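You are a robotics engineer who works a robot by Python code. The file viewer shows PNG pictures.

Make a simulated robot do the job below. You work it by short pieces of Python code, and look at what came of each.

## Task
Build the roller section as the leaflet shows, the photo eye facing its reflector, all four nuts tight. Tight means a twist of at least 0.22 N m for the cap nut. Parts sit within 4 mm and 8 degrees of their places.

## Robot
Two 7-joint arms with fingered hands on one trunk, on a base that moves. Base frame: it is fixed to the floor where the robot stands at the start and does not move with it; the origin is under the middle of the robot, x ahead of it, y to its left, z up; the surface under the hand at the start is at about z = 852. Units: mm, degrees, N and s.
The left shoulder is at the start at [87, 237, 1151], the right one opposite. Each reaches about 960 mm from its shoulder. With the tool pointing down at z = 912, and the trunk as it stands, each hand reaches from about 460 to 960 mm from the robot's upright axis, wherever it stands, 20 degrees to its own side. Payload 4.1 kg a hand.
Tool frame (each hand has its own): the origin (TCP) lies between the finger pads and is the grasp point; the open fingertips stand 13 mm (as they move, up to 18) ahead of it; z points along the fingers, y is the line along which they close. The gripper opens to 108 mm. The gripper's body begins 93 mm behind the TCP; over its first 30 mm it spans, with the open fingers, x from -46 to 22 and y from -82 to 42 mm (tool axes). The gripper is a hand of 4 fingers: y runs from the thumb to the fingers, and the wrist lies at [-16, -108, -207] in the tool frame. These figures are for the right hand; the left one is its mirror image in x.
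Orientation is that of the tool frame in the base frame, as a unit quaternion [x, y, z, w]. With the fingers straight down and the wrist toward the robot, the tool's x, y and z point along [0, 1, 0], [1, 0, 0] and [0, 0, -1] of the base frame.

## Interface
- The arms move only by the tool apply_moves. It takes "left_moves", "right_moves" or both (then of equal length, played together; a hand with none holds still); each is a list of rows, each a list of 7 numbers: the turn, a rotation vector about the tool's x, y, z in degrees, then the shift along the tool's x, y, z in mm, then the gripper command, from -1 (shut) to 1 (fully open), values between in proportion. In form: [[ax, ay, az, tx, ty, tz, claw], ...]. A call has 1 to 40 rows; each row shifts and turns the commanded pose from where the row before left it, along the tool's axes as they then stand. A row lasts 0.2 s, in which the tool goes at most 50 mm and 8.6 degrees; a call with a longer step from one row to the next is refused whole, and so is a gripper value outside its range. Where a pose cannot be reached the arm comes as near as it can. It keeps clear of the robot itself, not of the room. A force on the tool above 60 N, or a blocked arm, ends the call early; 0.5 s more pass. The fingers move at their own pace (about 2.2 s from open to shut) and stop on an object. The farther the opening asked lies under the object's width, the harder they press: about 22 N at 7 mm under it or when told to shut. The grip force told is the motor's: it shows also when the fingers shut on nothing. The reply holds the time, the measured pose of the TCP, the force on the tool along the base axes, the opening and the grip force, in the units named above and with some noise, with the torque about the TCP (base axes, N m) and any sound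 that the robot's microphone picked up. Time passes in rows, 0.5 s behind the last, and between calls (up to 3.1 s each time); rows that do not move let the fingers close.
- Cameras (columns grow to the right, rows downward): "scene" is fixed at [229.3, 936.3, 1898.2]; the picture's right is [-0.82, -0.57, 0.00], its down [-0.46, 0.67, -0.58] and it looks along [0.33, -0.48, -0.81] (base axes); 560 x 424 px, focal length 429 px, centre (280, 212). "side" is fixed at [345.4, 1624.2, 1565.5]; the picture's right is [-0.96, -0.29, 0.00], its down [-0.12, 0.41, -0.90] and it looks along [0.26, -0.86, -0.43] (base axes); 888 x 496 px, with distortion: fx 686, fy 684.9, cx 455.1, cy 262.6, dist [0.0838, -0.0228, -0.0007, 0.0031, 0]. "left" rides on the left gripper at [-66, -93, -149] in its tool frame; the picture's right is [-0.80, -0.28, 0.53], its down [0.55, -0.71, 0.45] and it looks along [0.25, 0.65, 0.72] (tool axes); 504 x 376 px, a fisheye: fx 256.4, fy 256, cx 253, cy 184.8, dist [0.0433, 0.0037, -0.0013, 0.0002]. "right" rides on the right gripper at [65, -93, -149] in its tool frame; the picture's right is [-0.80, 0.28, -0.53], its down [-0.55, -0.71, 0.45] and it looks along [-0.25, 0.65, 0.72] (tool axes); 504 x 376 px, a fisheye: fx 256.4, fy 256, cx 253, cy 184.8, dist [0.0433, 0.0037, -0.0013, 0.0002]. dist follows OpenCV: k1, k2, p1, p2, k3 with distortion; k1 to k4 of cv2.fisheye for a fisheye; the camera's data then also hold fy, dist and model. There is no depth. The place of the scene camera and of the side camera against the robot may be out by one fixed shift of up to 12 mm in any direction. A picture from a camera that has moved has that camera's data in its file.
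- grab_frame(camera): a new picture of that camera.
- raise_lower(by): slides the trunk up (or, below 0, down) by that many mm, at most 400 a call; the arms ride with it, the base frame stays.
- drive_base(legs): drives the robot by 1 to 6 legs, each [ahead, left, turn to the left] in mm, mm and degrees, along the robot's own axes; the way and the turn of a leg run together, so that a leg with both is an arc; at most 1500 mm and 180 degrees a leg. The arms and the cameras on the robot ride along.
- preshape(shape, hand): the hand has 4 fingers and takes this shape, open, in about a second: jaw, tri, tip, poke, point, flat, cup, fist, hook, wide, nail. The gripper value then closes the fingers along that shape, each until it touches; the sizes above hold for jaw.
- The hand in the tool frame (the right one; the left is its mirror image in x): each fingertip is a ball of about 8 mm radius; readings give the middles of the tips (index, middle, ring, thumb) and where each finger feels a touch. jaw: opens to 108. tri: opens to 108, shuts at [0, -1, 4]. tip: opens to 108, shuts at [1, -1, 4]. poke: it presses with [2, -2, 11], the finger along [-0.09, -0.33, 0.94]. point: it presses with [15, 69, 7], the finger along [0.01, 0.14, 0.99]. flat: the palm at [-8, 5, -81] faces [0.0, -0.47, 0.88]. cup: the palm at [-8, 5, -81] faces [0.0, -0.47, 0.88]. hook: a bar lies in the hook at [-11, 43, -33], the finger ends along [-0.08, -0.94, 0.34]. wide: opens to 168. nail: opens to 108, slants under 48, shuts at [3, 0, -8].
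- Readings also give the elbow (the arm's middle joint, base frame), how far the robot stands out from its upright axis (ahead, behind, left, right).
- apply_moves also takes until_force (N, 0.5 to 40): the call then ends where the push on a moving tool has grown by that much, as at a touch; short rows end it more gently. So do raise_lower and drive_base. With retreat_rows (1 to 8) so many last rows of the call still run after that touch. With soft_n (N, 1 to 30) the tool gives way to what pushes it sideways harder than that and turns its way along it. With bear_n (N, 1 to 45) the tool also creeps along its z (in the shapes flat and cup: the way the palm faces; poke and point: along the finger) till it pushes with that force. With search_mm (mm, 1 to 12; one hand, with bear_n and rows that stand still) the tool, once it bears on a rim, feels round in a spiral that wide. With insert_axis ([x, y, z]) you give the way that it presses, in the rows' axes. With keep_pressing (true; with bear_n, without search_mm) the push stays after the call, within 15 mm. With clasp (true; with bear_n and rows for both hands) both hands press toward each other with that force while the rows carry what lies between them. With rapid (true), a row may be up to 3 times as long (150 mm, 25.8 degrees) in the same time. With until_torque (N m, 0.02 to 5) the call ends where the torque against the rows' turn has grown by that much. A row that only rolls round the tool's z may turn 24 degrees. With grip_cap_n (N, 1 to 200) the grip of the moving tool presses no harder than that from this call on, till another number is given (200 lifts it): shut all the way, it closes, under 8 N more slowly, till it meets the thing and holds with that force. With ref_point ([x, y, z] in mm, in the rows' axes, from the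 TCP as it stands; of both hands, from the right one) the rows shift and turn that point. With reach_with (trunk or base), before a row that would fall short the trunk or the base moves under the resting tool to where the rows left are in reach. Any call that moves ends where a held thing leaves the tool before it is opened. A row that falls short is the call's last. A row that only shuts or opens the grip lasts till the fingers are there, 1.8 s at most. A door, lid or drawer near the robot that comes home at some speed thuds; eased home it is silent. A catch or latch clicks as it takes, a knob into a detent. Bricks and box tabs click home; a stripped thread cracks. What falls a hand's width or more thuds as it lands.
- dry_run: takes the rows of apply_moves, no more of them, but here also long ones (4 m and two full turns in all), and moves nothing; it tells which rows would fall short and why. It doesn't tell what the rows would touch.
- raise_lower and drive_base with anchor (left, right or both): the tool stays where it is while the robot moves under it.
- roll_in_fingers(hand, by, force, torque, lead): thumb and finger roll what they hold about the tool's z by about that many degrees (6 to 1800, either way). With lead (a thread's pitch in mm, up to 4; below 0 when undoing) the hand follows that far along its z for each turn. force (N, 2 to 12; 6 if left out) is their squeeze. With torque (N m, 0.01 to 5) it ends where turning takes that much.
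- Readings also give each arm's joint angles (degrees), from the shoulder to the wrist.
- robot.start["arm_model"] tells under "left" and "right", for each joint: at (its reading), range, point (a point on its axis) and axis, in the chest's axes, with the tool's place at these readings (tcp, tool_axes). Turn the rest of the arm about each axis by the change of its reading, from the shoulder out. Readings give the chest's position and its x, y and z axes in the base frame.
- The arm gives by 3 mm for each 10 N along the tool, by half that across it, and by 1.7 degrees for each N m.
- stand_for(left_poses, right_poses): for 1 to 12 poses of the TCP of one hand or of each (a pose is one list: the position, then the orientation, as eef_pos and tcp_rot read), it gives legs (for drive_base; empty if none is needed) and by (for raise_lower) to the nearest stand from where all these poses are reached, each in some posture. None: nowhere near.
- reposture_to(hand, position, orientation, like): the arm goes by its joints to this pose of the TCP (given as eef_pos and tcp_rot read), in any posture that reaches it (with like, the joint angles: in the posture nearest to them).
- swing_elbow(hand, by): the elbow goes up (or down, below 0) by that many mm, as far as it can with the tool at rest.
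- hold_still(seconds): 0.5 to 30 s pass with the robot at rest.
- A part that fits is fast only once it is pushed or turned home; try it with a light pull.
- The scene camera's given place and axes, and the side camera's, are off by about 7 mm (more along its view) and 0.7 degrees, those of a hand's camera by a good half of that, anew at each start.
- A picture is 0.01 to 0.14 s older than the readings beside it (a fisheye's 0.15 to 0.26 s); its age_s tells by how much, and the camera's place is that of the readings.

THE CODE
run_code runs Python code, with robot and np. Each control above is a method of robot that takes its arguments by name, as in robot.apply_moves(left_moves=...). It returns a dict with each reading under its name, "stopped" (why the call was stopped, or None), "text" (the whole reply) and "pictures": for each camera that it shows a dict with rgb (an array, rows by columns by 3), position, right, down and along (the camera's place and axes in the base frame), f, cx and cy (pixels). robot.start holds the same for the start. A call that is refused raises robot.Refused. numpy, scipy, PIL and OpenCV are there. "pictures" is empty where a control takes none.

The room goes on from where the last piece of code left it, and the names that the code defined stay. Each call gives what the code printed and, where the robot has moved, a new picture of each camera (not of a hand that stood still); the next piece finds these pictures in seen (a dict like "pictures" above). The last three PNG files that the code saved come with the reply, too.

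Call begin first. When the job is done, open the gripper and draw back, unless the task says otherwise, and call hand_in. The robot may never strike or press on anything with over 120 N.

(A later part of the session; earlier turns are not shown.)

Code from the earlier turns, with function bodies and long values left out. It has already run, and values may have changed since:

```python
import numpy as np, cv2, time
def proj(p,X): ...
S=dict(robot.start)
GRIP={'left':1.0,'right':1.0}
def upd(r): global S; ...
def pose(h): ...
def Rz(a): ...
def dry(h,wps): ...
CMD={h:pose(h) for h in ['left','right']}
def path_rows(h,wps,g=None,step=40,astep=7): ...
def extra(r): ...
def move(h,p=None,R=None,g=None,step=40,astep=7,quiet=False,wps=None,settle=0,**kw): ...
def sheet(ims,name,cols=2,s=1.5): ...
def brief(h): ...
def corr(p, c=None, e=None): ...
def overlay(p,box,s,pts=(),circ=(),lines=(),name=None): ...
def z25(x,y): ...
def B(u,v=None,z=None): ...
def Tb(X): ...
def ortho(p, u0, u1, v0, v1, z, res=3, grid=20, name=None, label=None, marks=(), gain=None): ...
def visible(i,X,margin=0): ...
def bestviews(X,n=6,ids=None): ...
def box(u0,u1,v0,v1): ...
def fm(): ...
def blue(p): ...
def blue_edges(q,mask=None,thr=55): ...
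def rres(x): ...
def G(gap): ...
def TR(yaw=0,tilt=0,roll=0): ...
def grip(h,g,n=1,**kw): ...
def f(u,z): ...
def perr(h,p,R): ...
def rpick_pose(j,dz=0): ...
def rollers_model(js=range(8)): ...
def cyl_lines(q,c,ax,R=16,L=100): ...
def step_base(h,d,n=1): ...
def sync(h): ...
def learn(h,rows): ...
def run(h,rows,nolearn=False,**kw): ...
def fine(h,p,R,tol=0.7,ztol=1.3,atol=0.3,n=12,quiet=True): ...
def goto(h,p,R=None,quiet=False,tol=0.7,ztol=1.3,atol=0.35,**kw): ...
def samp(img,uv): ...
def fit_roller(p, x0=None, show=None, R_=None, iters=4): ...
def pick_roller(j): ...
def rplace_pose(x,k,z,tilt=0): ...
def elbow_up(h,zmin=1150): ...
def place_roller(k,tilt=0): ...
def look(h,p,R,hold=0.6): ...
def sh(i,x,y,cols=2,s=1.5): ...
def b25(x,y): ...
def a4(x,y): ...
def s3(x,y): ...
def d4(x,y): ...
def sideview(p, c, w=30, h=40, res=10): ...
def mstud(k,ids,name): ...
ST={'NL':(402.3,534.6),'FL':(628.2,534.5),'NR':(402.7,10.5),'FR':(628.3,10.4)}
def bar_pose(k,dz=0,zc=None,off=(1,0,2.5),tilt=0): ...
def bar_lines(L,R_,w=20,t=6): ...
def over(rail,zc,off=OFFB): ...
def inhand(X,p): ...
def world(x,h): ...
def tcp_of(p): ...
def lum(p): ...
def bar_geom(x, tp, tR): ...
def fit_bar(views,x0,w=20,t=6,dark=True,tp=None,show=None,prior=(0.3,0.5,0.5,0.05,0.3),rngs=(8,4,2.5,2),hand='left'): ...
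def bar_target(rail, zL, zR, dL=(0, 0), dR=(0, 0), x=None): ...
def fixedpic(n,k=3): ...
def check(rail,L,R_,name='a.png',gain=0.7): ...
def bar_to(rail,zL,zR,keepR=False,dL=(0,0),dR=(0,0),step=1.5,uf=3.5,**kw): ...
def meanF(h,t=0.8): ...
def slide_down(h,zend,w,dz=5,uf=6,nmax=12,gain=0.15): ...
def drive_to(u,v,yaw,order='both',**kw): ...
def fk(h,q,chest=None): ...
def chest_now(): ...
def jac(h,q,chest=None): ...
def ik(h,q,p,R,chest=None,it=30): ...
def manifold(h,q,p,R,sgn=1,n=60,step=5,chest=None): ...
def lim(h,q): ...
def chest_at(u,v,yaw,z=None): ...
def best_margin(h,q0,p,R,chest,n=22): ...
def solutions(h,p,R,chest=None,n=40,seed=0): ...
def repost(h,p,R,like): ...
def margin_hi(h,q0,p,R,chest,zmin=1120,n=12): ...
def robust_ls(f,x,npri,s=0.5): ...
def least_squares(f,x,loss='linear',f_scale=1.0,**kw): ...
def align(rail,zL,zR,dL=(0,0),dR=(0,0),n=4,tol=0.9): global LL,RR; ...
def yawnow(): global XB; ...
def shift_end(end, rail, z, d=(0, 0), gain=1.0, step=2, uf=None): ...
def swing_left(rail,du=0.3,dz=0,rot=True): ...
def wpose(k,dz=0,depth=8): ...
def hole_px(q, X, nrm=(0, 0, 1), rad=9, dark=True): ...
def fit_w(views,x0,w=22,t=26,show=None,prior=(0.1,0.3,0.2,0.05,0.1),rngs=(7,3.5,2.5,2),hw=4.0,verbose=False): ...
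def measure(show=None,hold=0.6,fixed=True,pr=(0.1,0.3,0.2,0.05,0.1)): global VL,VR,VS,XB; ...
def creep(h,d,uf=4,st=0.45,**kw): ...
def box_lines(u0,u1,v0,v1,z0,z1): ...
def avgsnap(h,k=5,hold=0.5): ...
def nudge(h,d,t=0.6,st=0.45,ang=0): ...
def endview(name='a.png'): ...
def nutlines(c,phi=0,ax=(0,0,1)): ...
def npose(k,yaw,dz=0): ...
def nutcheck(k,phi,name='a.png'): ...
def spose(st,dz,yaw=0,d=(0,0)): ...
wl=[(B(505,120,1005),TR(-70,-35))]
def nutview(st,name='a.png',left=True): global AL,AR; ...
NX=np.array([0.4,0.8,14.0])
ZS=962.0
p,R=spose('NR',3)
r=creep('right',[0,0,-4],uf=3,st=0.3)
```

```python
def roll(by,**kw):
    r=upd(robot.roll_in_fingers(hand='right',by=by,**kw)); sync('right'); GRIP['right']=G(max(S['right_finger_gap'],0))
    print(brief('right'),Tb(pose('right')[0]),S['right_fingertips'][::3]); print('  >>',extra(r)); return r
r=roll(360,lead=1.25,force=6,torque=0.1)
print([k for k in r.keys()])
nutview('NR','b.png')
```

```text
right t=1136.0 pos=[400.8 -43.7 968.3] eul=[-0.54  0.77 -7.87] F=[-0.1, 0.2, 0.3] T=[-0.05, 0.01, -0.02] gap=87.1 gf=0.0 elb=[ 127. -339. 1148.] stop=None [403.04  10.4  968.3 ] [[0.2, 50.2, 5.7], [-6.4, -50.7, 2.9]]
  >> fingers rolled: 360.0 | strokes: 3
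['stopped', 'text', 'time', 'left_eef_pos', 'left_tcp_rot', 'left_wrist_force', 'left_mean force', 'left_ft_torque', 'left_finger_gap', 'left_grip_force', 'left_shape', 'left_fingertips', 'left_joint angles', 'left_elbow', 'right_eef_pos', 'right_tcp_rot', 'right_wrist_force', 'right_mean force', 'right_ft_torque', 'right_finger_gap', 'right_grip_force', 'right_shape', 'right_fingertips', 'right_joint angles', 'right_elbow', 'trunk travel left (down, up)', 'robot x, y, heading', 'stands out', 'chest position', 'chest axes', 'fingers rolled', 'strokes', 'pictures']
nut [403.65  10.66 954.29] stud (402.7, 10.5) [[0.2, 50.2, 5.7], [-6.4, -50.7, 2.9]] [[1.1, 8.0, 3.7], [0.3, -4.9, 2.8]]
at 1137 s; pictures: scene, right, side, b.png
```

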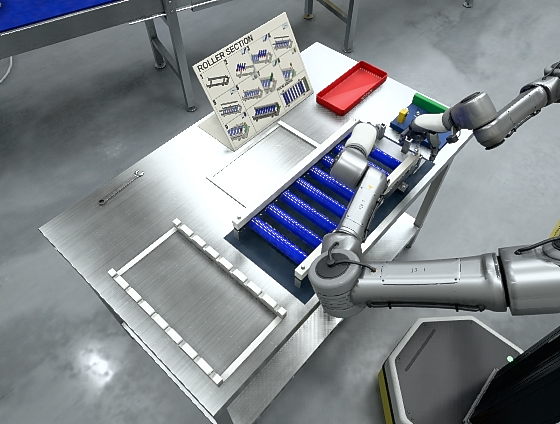

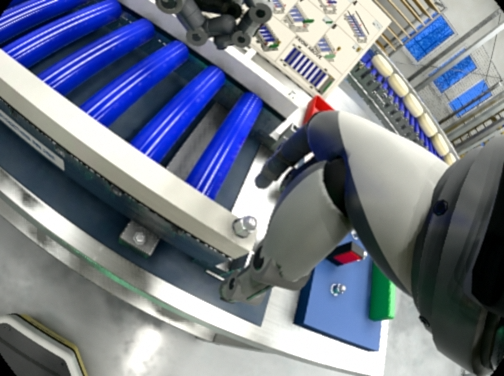

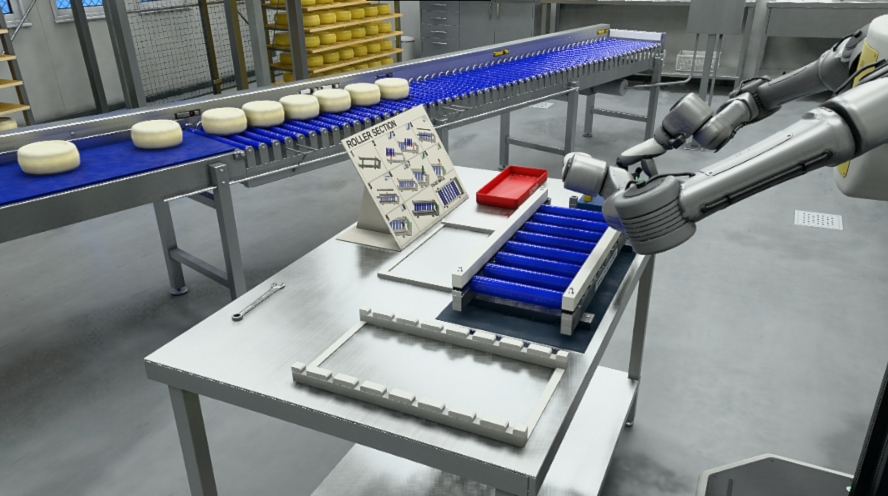

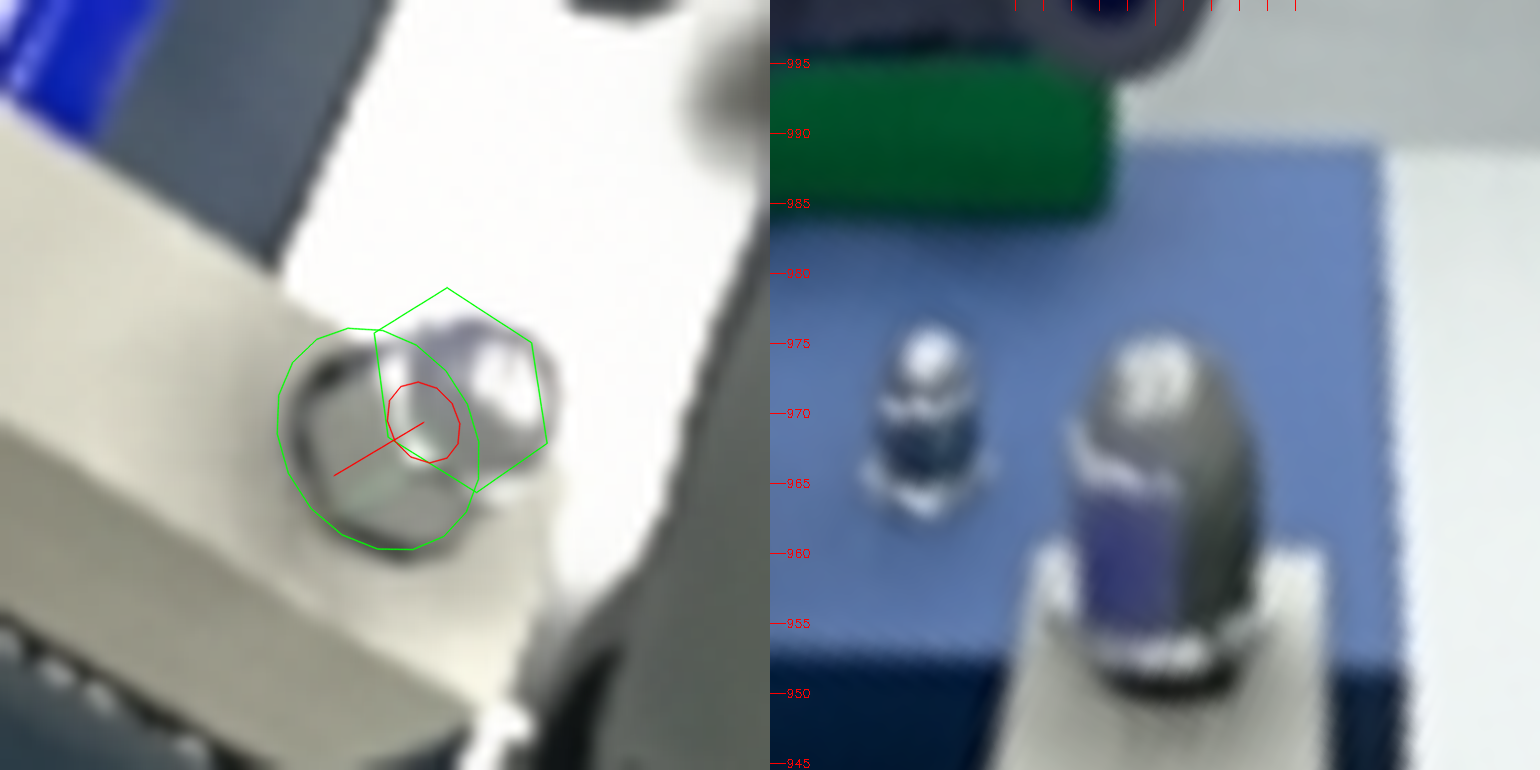

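```python
move('left',B(505,170,1010),TR(-70,-35),quiet=True)
goto('right',B(402.6,10.5,969.2),TR(0,0),step=2,tol=0.6,ztol=0.7)
grip('right',G(24),2,grip_cap_n=200)
r=roll(1440,lead=1.25,force=8,torque=0.3)
print(r['text'])
nutview('NR','b.png')
```

```text
goto right True T [402.18  10.08 969.8 ] err [ 0.48  0.36 -0.6 ] [0.25 0.06 0.17] elb [ 124. -340. 1150.] gap 88.2 tries 0
right t=1140.6 pos=[399.9 -43.8 969.6] eul=[-0.24 -0.1  -7.87] F=[-0.2, -0.3, 0.2] T=[0.04, 0.0, 0.01] gap=24.8 gf=0.0 elb=[ 124. -340. 1150.] stop=None [[0.4, 18.4, 3.8], [-9.7, -4.0, -51.4], [-27.8, -7.2, -60.3], [-1.2, -19.9, 3.2]] 
right t=1207.8 pos=[401.  -42.8 967.3] eul=[ -1.1    0.32 -57.23] F=[1.1, -0.3, -0.1] T=[0.02, 0.01, 0.03] gap=89.3 gf=0.0 elb=[ 222. -286. 1192.] stop=None [403.12  11.31 967.3 ] [[-0.7, 51.9, 4.2], [-6.5, -53.5, 1.7]]
  >> fingers rolled: 590.0 | strokes: 4
time: 1207.8
left_eef_pos: [522.6, 100.3, 1009.3]
left_tcp_rot: [0.948, 0.106, 0.032, 0.3]
left_wrist_force: [0.3, -0.4, -0.5]
left_mean force: [0.04, 0.09, -0.12]
left_ft_torque: [0.02, 0.01, -0.02]
left_finger_gap: 0.1
left_grip_force: 0.0
left_shape: fist
left_fingertips: [[-7.9, 15.6, -12.9], [9.5, -6.4, -61.4], [27.2, -11.0, -68.3], [-7.4, 20.8, -26.0]]
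left_joint angles: [56.2, 48.0, -76.8, 106.3, 52.6, -4.5, 14.3]
left_elbow: [331.5, 604.1, 1192.5]
right_eef_pos: [401.0, -42.8, 967.3]
right_tcp_rot: [0.959, 0.282, -0.01, 0.0]
right_wrist_force: [1.1, -0.3, -0.1]
right_mean force: [-0.29, -0.06, -0.11]
right_ft_torque: [0.02, 0.01, 0.03]
right_finger_gap: 89.3
right_grip_force: 0.0
right_shape: tip
right_fingertips: [[-0.7, 51.9, 4.2], [-10.5, -3.8, -51.0], [-27.8, -7.2, -60.3], [-6.5, -53.5, 1.7]]
right_joint angles: [57.2, 46.2, -79.1, 129.5, 40.3, -115.7, 139.5]
right_elbow: [221.9, -285.7, 1192.1]
trunk travel left (down, up): [-818.0, 122.0]
robot x, y, heading: [-98.4, 205.9, -7.5]
stands out: [672.0, 289.0, 523.0, 512.0]
chest position: [-96.0, 204.2, 1311.5]
chest axes: [[0.9912, -0.1326, -0.0042], [0.1326, 0.9912, 0.0], [0.0042, -0.0005, 1.0]]
fingers rolled: 590.0
strokes: 4
nut [403.79  10.86 953.29] stud (402.7, 10.5) [[-0.7, 51.9, 4.2], [-6.5, -53.5, 1.7]] [[1.1, 8.0, 3.7], [0.3, -4.9, 2.8]]
at 1208 s; pictures: scene, right, left, side, b.png
```

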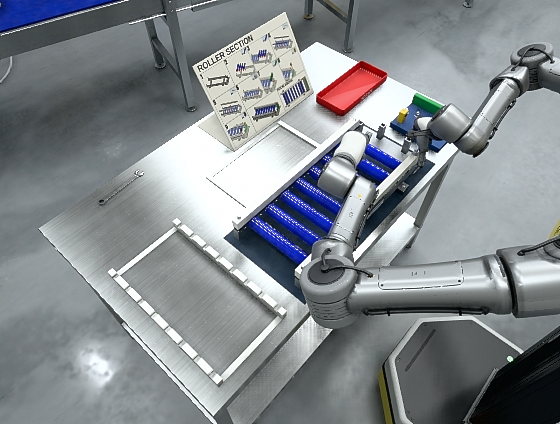

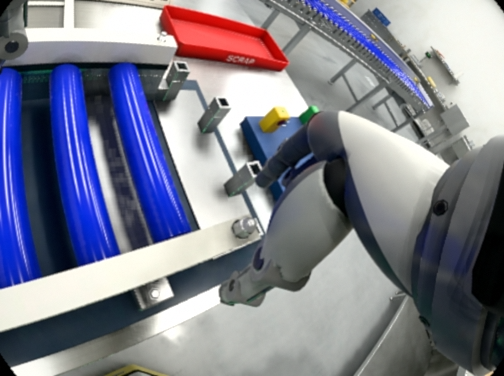

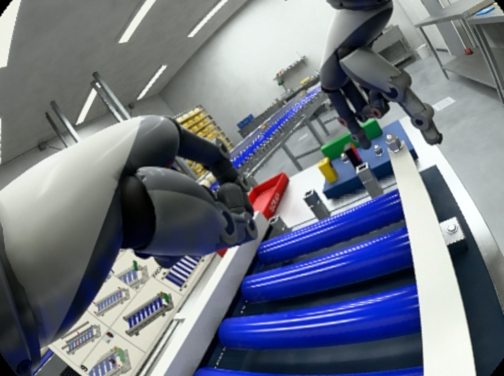

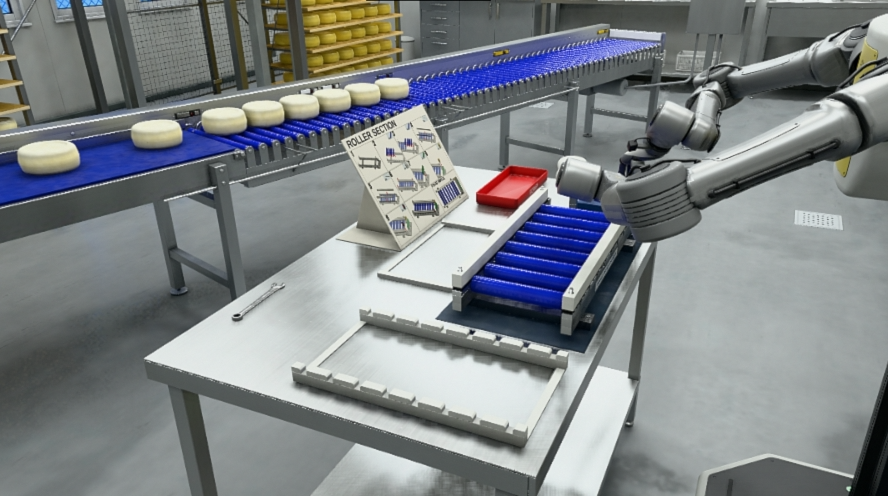

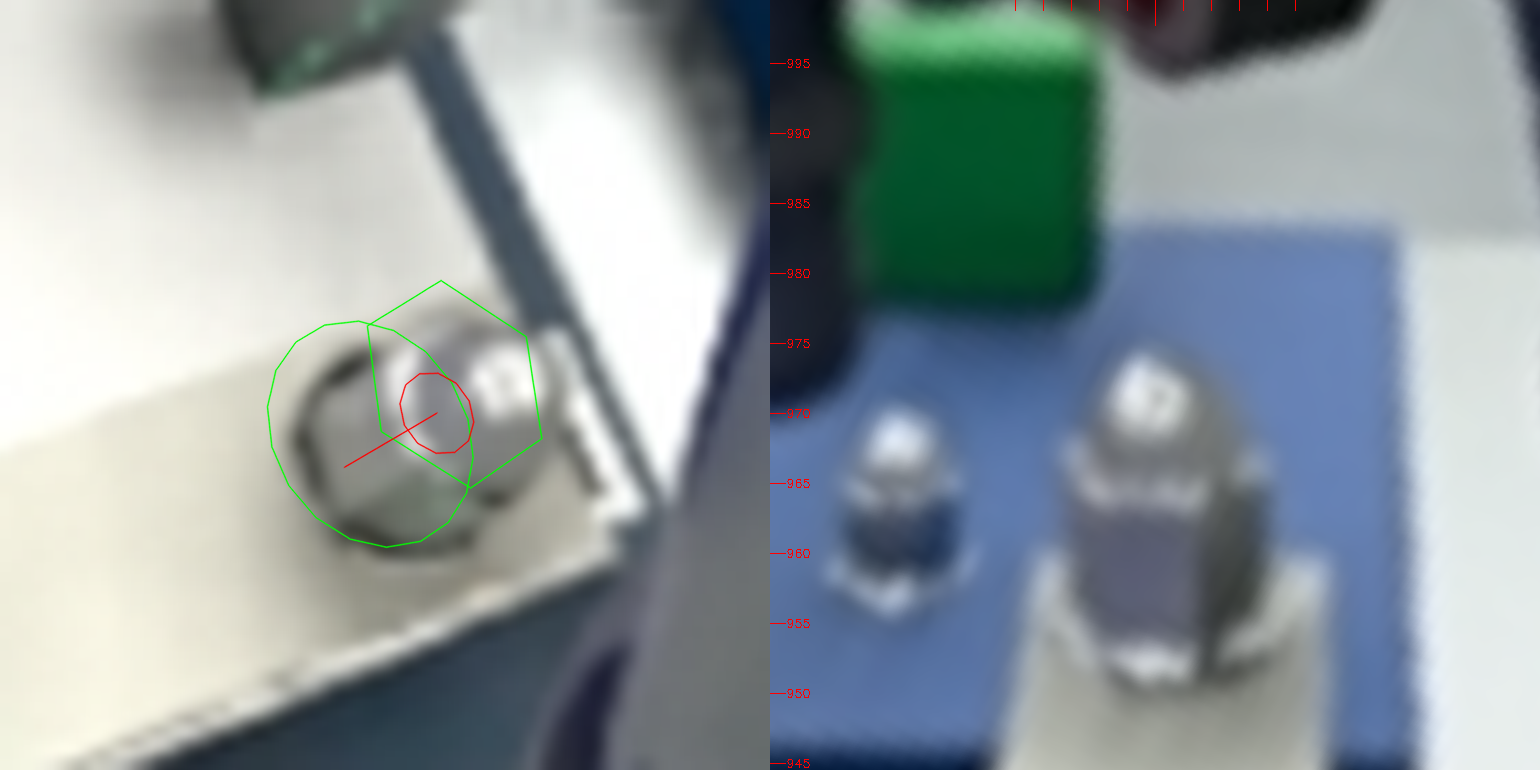

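```python
goto('right',B(402.6,10.5,967.4),TR(0,0),step=2,tol=0.6,ztol=0.7)
print(S['right_joint angles'])
grip('right',G(24),2)
r=roll(900,lead=1.25,force=8,torque=0.3)
print(S['right_joint angles'])
nutview('NR','b.png')
```

```text
goto right True T [402.35  10.3  966.8 ] err [0.28 0.16 0.6 ] [0.09 0.08 0.  ] elb [ 168. -354. 1253.] gap 89.3 tries 2
[59.4, 62.1, -90.9, 134.9, 20.1, -76.4, 101.3]
right t=1214.0 pos=[400.2 -43.7 966.8] eul=[-0.08 -0.09 -7.7 ] F=[-0.4, 0.7, -0.2] T=[0.0, -0.03, 0.02] gap=22.1 gf=0.1 elb=[ 168. -354. 1253.] stop=None [[1.0, 18.2, 3.7], [-9.9, -3.4, -51.7], [-27.8, -7.2, -60.3], [-1.5, -20.0, 3.6]] 
right t=1288.8 pos=[398.8 -43.6 966.3] eul=[ -0.89   0.62 -57.23] F=[0.5, -0.2, 0.1] T=[-0.02, 0.04, 0.01] gap=101.5 gf=0.0 elb=[ 218. -285. 1188.] stop=None [401.05  10.23 966.3 ] [[-0.2, 61.5, 3.1], [-6.3, -60.8, 2.2]]
  >> fingers rolled: 290.0 | strokes: 5
[56.9, 46.1, -79.2, 129.5, 40.0, -115.6, 139.6]
nut [401.6    9.85 952.29] stud (402.7, 10.5) [[-0.2, 61.5, 3.1], [-6.3, -60.8, 2.2]] [[1.1, 8.0, 3.7], [0.3, -4.9, 2.8]]
at 1292 s; pictures: scene, right, side, b.png
```

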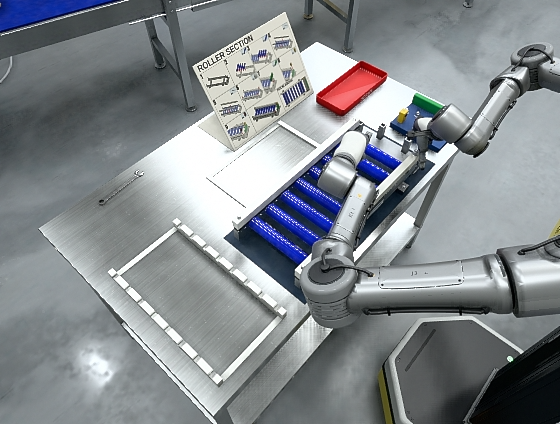

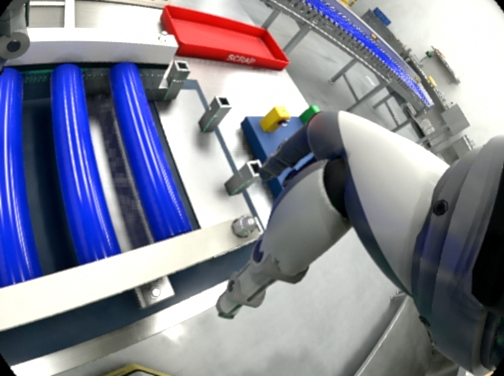

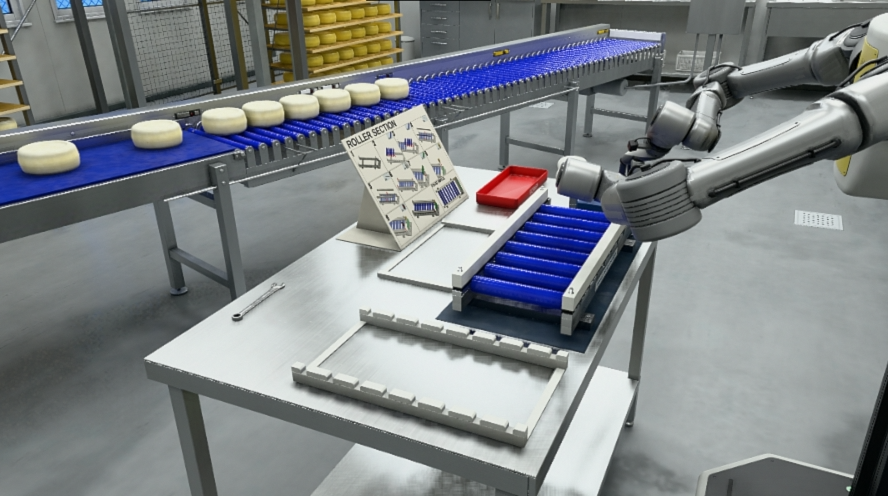

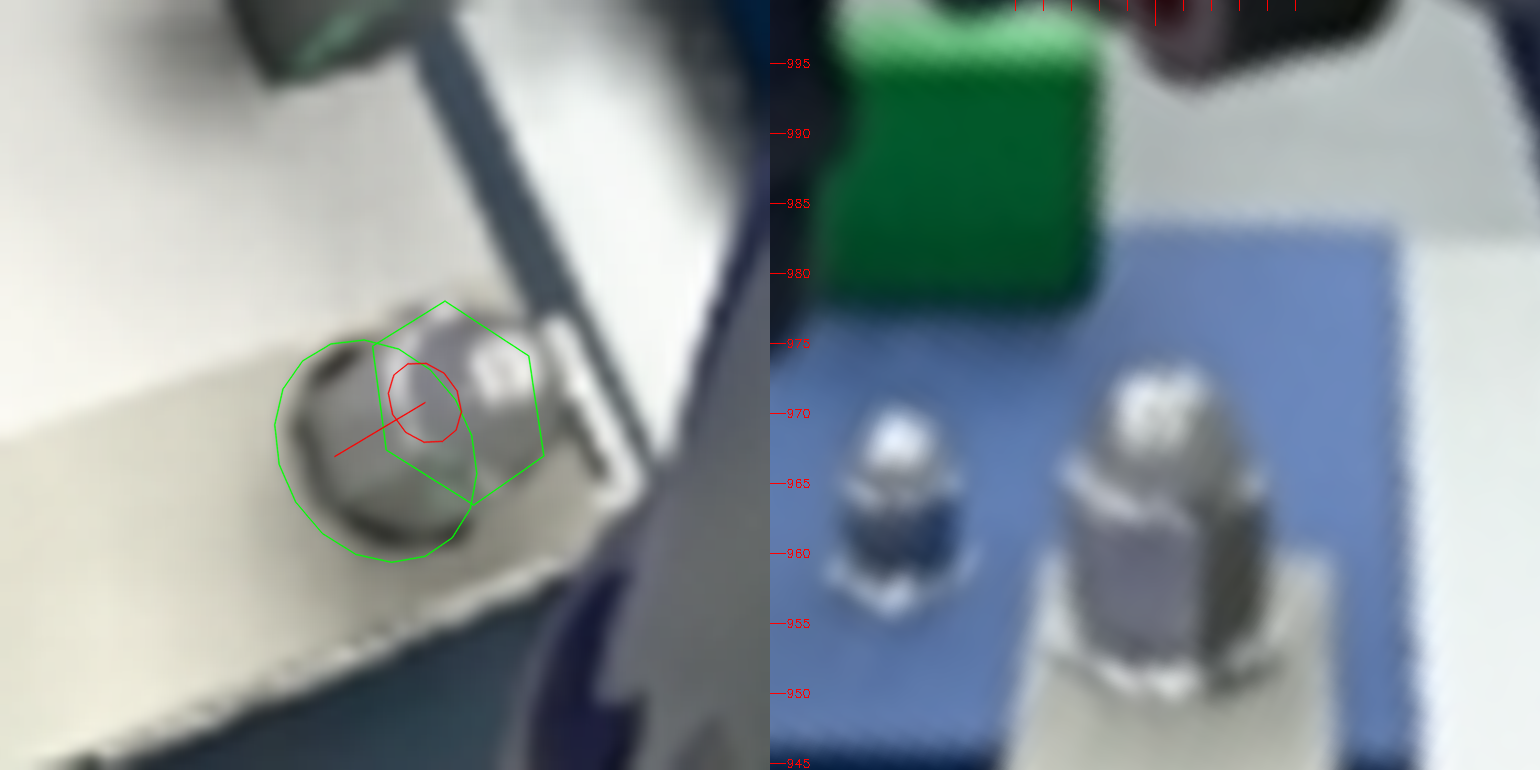

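```python
PC=np.array([0.7,-0.3,0])
def tpose(st,yaw,z):
    R=TR(yaw,0); return B(*ST[st],z)-R.apply(PC),R
move('right',*tpose('NR',-40,967),g=G(30),step=2,quiet=True)
print(dry('right',[tpose('NR',y,966) for y in (0,22,50,82)]))
print(dry('right',[tpose('NR',y,966) for y in (0,22,50,82,50,22,0,-20,-40)]))
move('right',wps=[tpose('NR',y,967) for y in (-20,0,22)],astep=6,quiet=True)
goto('right',*tpose('NR',22,966),step=2,tol=0.6,ztol=0.7); print(S['right_joint angles'])
grip('right',G(22),1)
grip('right',-1,2,grip_cap_n=200)
print(Tb(meanF('right')),S['right_ft_torque'],S['right_touch'])
nutview('NR','b.png')
```

```text
every row is in reach
right fingertips at the last pose, as now bent (base frame): [[411.0, -11.0, 963.0], [409.0, -50.0, 1018.0], [425.0, -57.0, 1027.0], [395.0, -80.0, 964.0]]
every row is in reach
right fingertips at the last pose, as now bent (base frame): [[419.0, -64.0, 962.0], [390.0, -46.0, 1018.0], [375.0, -55.0, 1027.0], [376.0, -21.0, 964.0]]
goto right False T [403.44   8.23 964.9 ] err [0.04 1.74 1.1 ] [-0.02  0.16  0.08] elb [ 150. -371. 1288.] gap 30.0 tries 7
[62.2, 68.1, -95.4, 132.4, 19.0, -54.1, 83.7]
right t=1304.3 pos=[400.8 -45.9 964.9] eul=[-0.02 -0.16 14.22] F=[-0.4, -0.8, 0.0] T=[-0.03, -0.02, -0.03] gap=20.5 gf=0.0 elb=[ 150. -371. 1288.] stop=None [[-0.5, 17.3, 3.9], [-10.1, -4.1, -50.2], [-27.8, -7.2, -60.3], [-1.1, -18.9, 3.0]] 
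right t=1306.0 pos=[401.4 -46.1 964.6] eul=[ 0.07 -0.09 14.22] F=[1.5, -0.3, 0.2] T=[-0.01, -0.06, -0.03] gap=7.8 gf=22.2 elb=[ 150. -371. 1288.] stop=None [[0.7, 9.9, 3.7], [-10.0, -3.3, -59.2], [-27.0, -7.7, -68.5], [0.6, -12.4, 2.7]] 
[ 2.1  -0.06  0.37] [0.0, -0.08, -0.06] [[0.1, 6.2, 4.1], None, None, [0.3, -7.4, 2.3]]
nut [404.47   8.78 950.6 ] stud (402.7, 10.5) [[0.7, 9.9, 3.7], [0.1, -12.1, 2.1]] [[1.0, 6.2, 5.1], [-0.3, -6.6, 2.4]]
at 1307 s; pictures: scene, right, side, b.png
```

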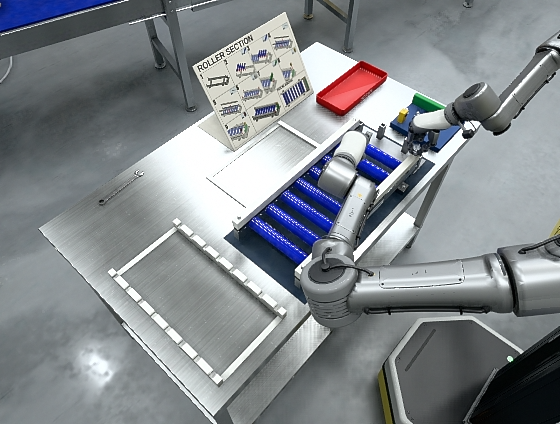

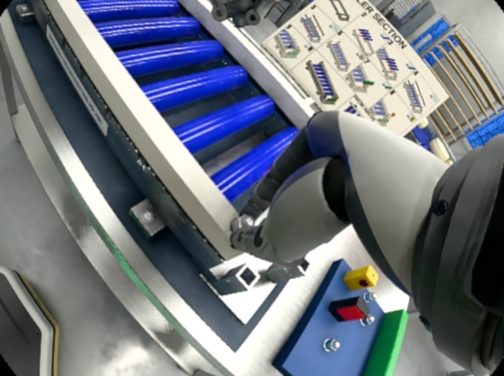

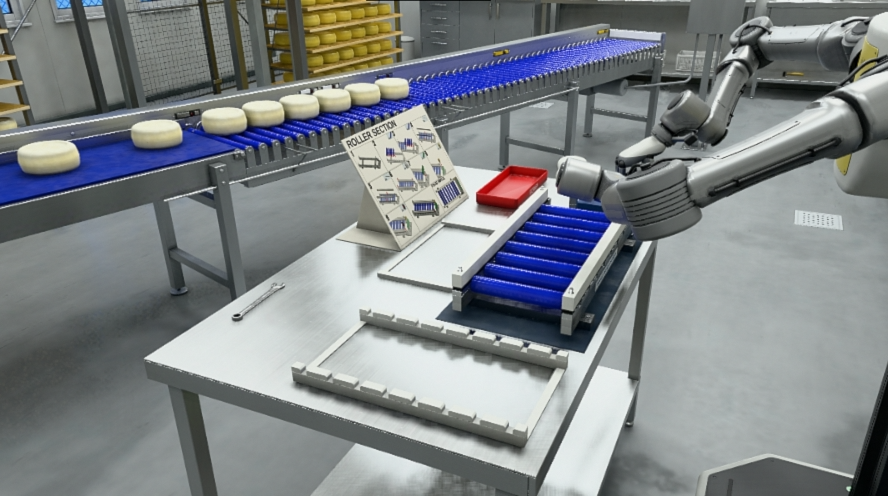

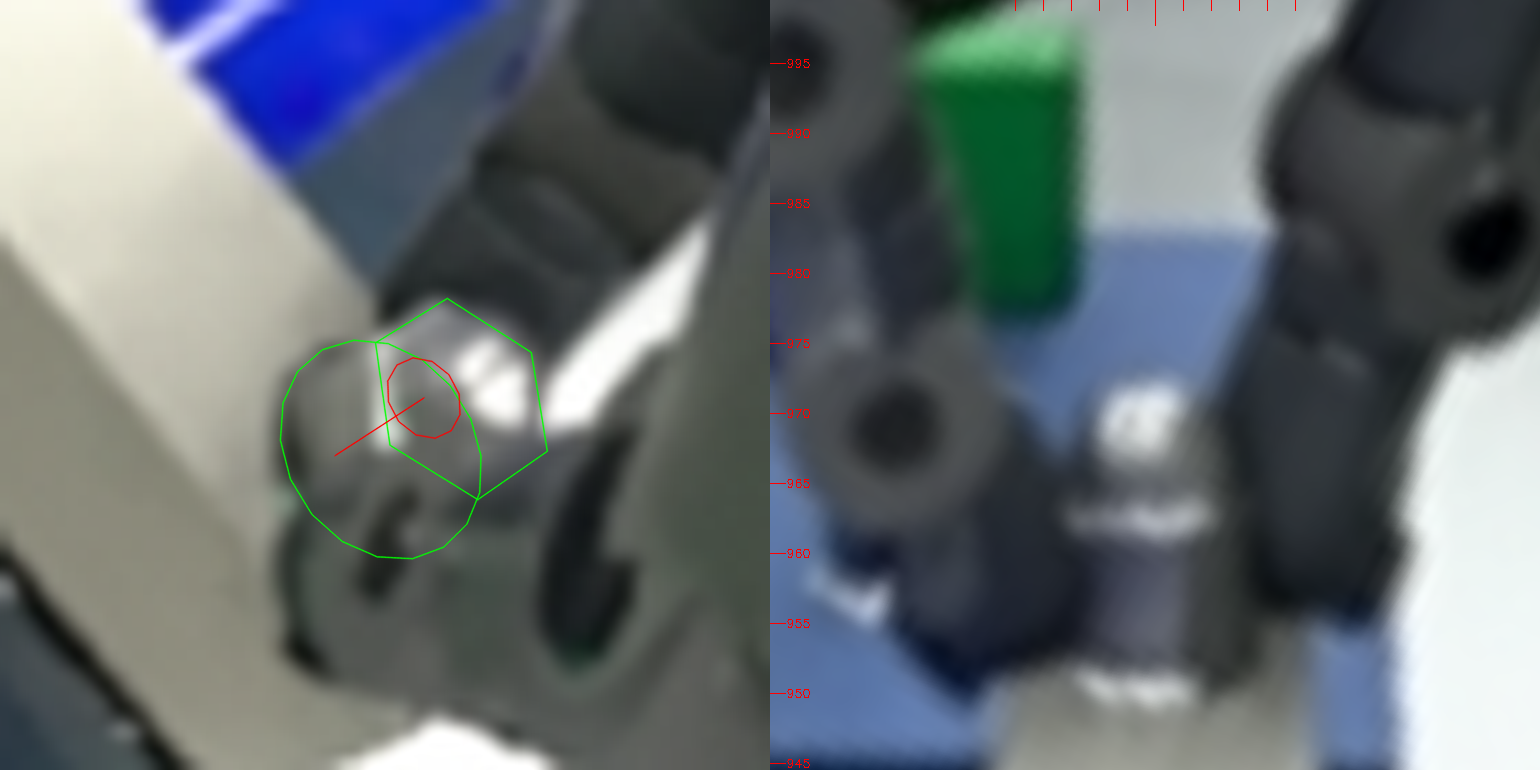

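```python
def meanFT(h,n=4):
    Fs=[];Ts=[]
    for i in range(n):
        Fs.append(meanF(h,0.5)); Ts.append(S[h+'_ft_torque'])
    return np.mean(Fs,0),np.mean(Ts,0)
def yawof(h='right'):
    return float(np.degrees(np.arctan2(*Tb(pose(h)[1].apply([0,1,0]))[1::-1])))
def turn(deg,piv=(0.5,-0.8,0),astep=2.5,ut=None,F=None,lead=0.0):
    # clockwise from above by deg about the vertical through piv
    p,R=CMD['right']; c=p+R.apply(piv); n=max(1,int(np.ceil(abs(deg)/astep))); wps=[]
    d=np.zeros(3) if F is None else np.clip(F*0.15,-0.6,0.6)
    for i in range(1,n+1):
        Ri=Rz(-deg*i/n)*R; wps.append((c+d*i/n-[0,0,lead*deg*i/n/360]-Ri.apply(piv),Ri))
    kw={'until_torque':ut} if ut else {}
    return run('right',path_rows('right',wps,astep=8),nolearn=True,**kw)
F,T=meanFT('right'); print(Tb(F),T)
for i in range(6):
    r=turn(10,ut=0.3,F=F); F,T=meanFT('right',3)
    print(round(yawof(),1),Tb(pose('right')[0]),'F',Tb(F),'Tz',round(T[2],3),S['right_finger_gap'],S['right_fingertips'][::3],r['stopped'])
    if r['stopped'] or T[2]>0.27: break
nutview('NR','b.png')
```

```text
[ 1.6  -0.33  0.07] [ 0.01 -0.05 -0.02]
12.0 [403.86   8.08 964.5 ] F [ 3.12 -1.27 -0.25] Tz -0.003 7.7 [[0.7, 9.9, 3.7], [0.3, -13.2, 1.3]] None
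2.3 [403.59   8.55 964.6 ] F [-1.94 -1.18  0.05] Tz 0.03 7.0 [[2.2, 9.8, 4.1], [-0.2, -12.7, 3.5]] None
-8.0 [403.08   8.59 964.6 ] F [-0.54 -2.86 -0.07] Tz 0.023 7.0 [[2.2, 9.8, 4.1], [-0.2, -13.5, 2.3]] None
-17.9 [402.01   9.05 965.  ] F [-1.89  0.1   0.3 ] Tz 0.017 6.1 [[0.5, 10.1, 3.9], [0.4, -12.3, 3.1]] None
-27.8 [401.4    9.06 965.3 ] F [0.42 0.66 0.09] Tz 0.027 5.7 [[1.2, 10.2, 5.1], [0.4, -12.3, 3.1]] None
-37.7 [401.29   9.15 965.4 ] F [0.53 0.53 2.62] Tz 0.063 5.7 [[1.2, 10.2, 5.1], [0.4, -12.3, 3.1]] None
nut [402.27   8.91 951.41] stud (402.7, 10.5) [[1.2, 10.2, 5.1], [0.4, -12.3, 3.1]] [[0.7, 6.7, 7.1], [1.0, -8.1, 3.1]]
at 1326 s; pictures: scene, right, side, b.png
```

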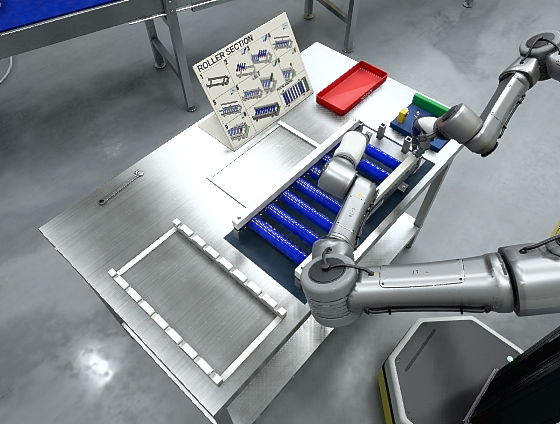

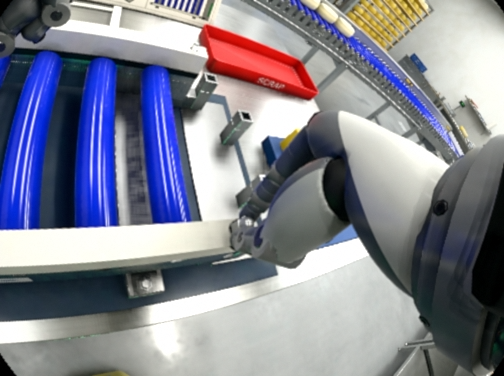

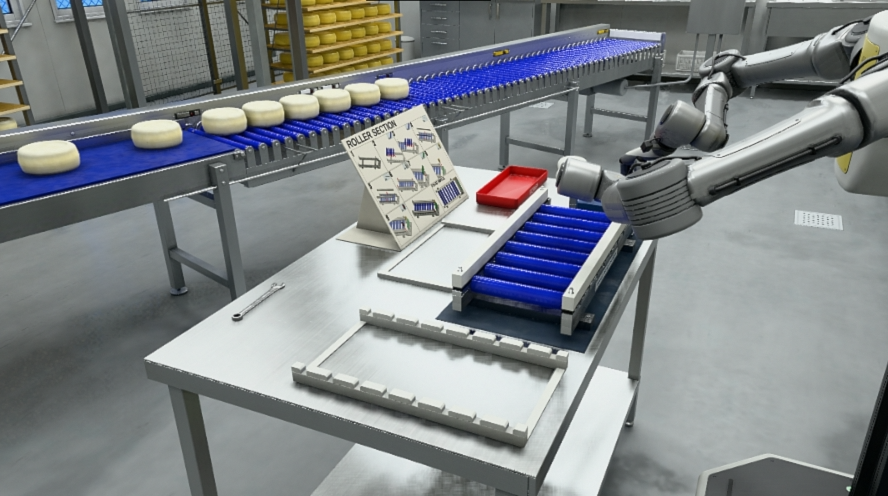

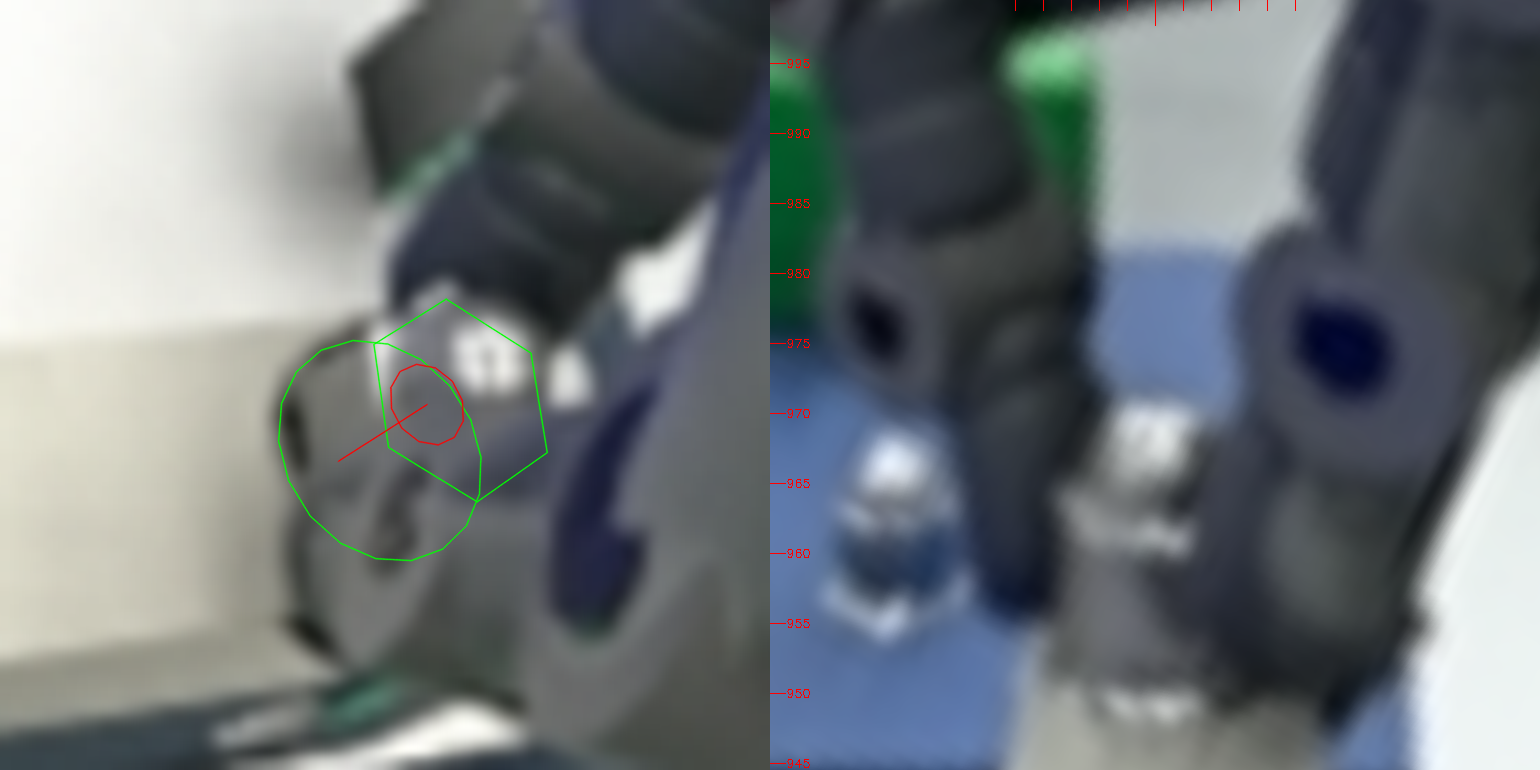

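```python
def stroke(st,y0,deg,z,lim=0.28,step=10,cap=200,c=None,verbose=True):
    c=np.array(ST[st] if c is None else c)
    def tp(y,zz): R=TR(y,0); return B(*c,zz)-R.apply([0.5,-0.8,0]),R
    if S['right_finger_gap']<20: run('right',[[0,0,0,0,0,0,float(G(27))]]*2)
    ya=yawof(); n=max(1,int(abs(y0-ya)/15))
    move('right',wps=[tp(y,z+1) for y in np.linspace(ya,y0,n+1)[1:]],astep=7,quiet=True)
    goto('right',*tp(y0,z),step=2,tol=0.8,ztol=0.9,quiet=True)
    F0,T0=meanFT('right',4)
    run('right',[[0,0,0,0,0,0,-1.]]*2,grip_cap_n=cap)
    F,T=meanFT('right',2); print('grip',round(yawof(),1),Tb(pose('right')[0]),'F',Tb(F),'T0',T0[2].round(3),S['right_finger_gap'],S['right_grip_force'])
    done=0; tz=0
    while done<deg-0.1:
        s=min(step if tz<0.1 else 4,deg-done); r=turn(s,ut=0.45,F=F,astep=2.5); done+=s; F,T=meanFT('right',3); tz=T[2]-T0[2]
        if verbose: print('  ',round(yawof(),1),'F',Tb(F),'Tz',round(tz,3),S['right_finger_gap'],S['right_fingertips'][::3],r['stopped'] or '')
        if r['stopped'] or tz>lim: break
    return tz,done
tz,done=stroke('NR',22,60,965,c=(402.6,9.2))
if tz<0.28 and done>=59: tz,done=stroke('NR',22,60,965,c=(402.6,9.2))
nutview('NR','b.png')
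```

```text
grip 22.0 [404.08   8.72 964.9 ] F [ 3.11  0.42 -0.03] T0 -0.01 4.8 22.5
   12.1 F [1.77 0.69 0.26] Tz 0.007 5.1 [[6.0, 8.9, 5.6], [0.0, -13.9, 2.8]] 
   2.0 F [ 2.52 -0.75  0.17] Tz 0.013 4.8 [[1.6, 9.1, 4.7], [0.0, -13.9, 2.8]] 
   -8.1 F [ 1.08 -0.27 -0.05] Tz 0.01 6.4 [[0.6, 8.4, 4.8], [-0.4, -13.6, 3.4]] 
   -18.0 F [-0.99 -0.66 -0.2 ] Tz 0.053 7.1 [[0.6, 8.4, 4.8], [0.1, -15.3, 3.2]] 
   -27.4 F [0.51 0.16 0.11] Tz 0.157 4.1 [[2.2, 9.6, 4.6], [-0.3, -14.1, 2.7]] 
   -31.4 F [ 1.5  -0.18  0.21] Tz 0.407 4.0 [[2.2, 9.6, 4.6], [-0.2, -14.7, 3.1]] 
nut [405.09   9.04 951.91] stud (402.7, 10.5) [[2.2, 9.6, 4.6], [-0.2, -14.7, 3.1]] [[-2.1, 11.0, 11.9], [2.3, -12.3, 7.4]]
at 1353 s; pictures: scene, right, side, b.png
```

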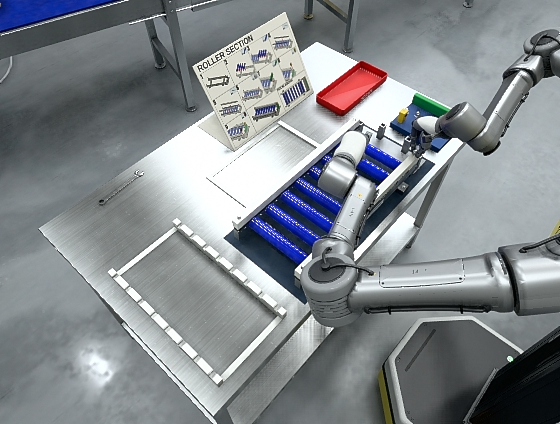

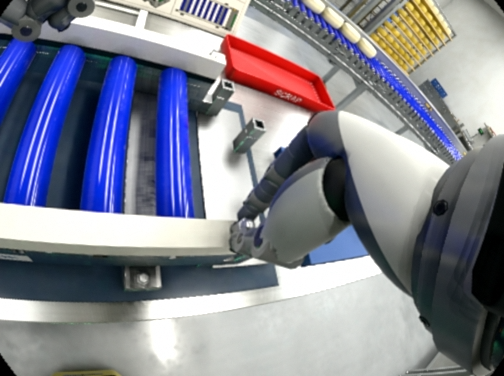

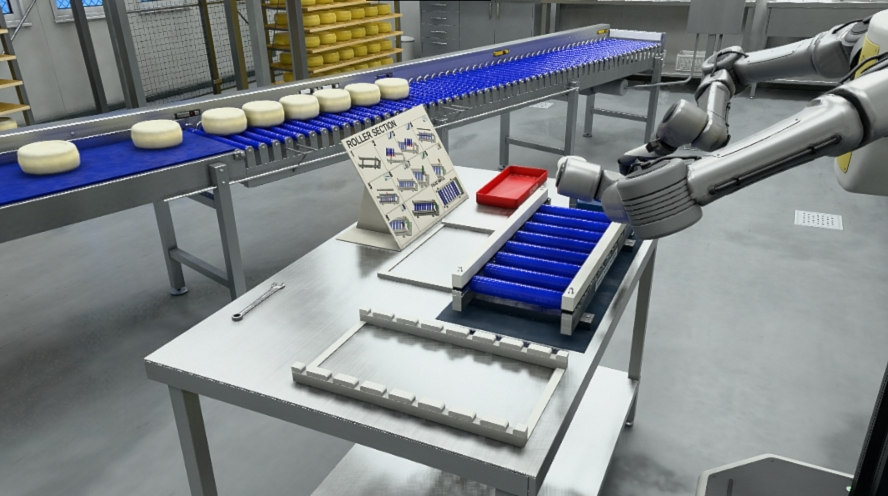

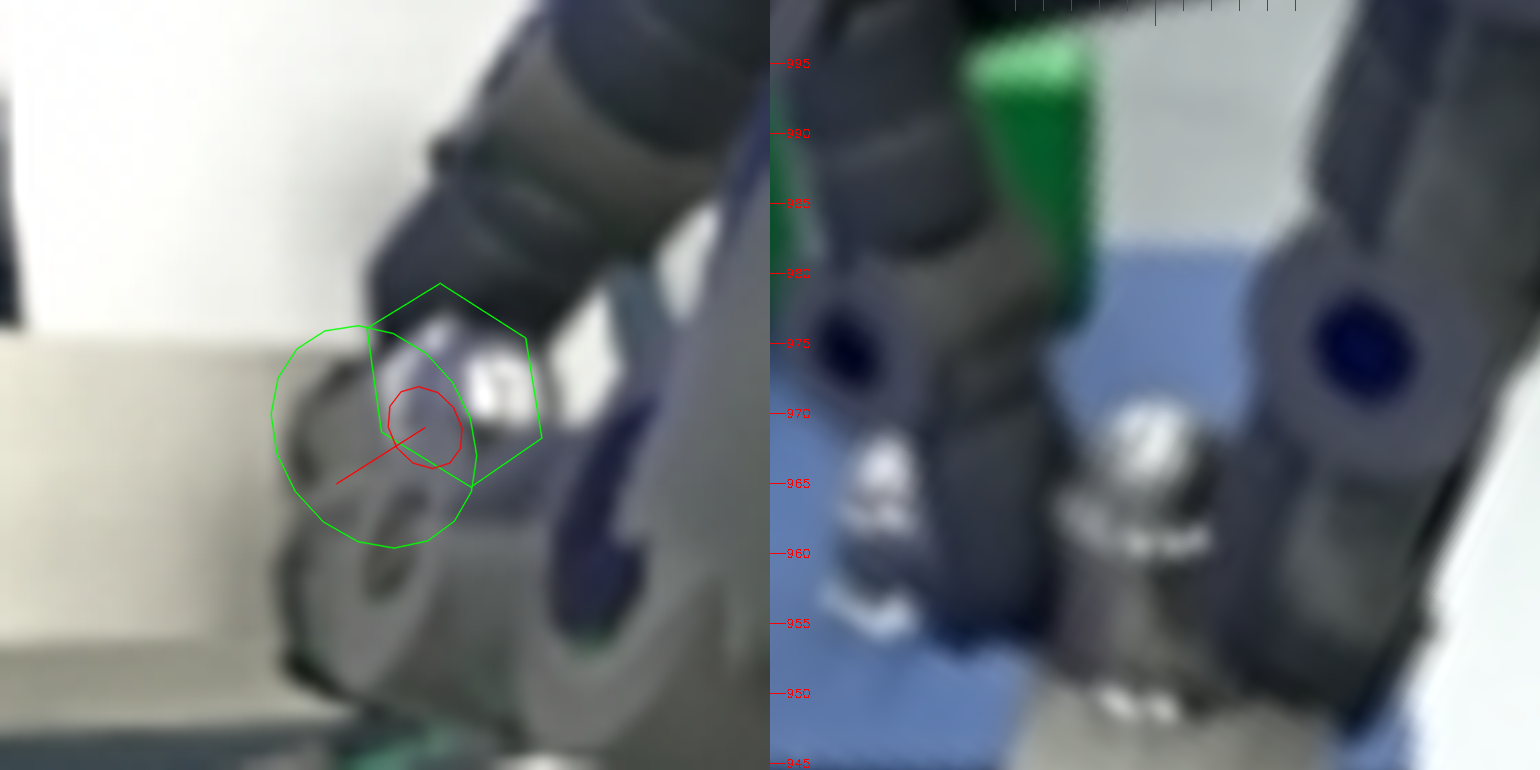

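```python
run('right',[[0,0,0,0,0,0,float(G(27))]]*2)
p,R=CMD['right']; move('right',p+[0,0,4],R,step=2,quiet=True)
move('right',wps=[tpose('NR',y,971) for y in (-15,0)],astep=6,quiet=True)
move('right',*tpose('NR',0,995),step=8,quiet=True)
def nutlook(st,name='a.png'):
    s=B(*ST[st],951)
    AR=avgsnap('right',4); AL=avgsnap('left',4,0)
    sheet([ortho(corr(AR),ST[st][0]-20,ST[st][0]+25,ST[st][1]-25,ST[st][1]+20,963.5,17,5),sideview(corr(AL),s+[0,0,10],45,22.5,17)],name,2,1)
    print(Tb(corr(AR)['position']),Tb(corr(AL)['position']))
nutlook('NR')
```

```text
[ 299.12   70.91 1148.68] [ 389.63  288.56 1075.47]
at 1358 s; pictures: scene, right, side, a.png
```

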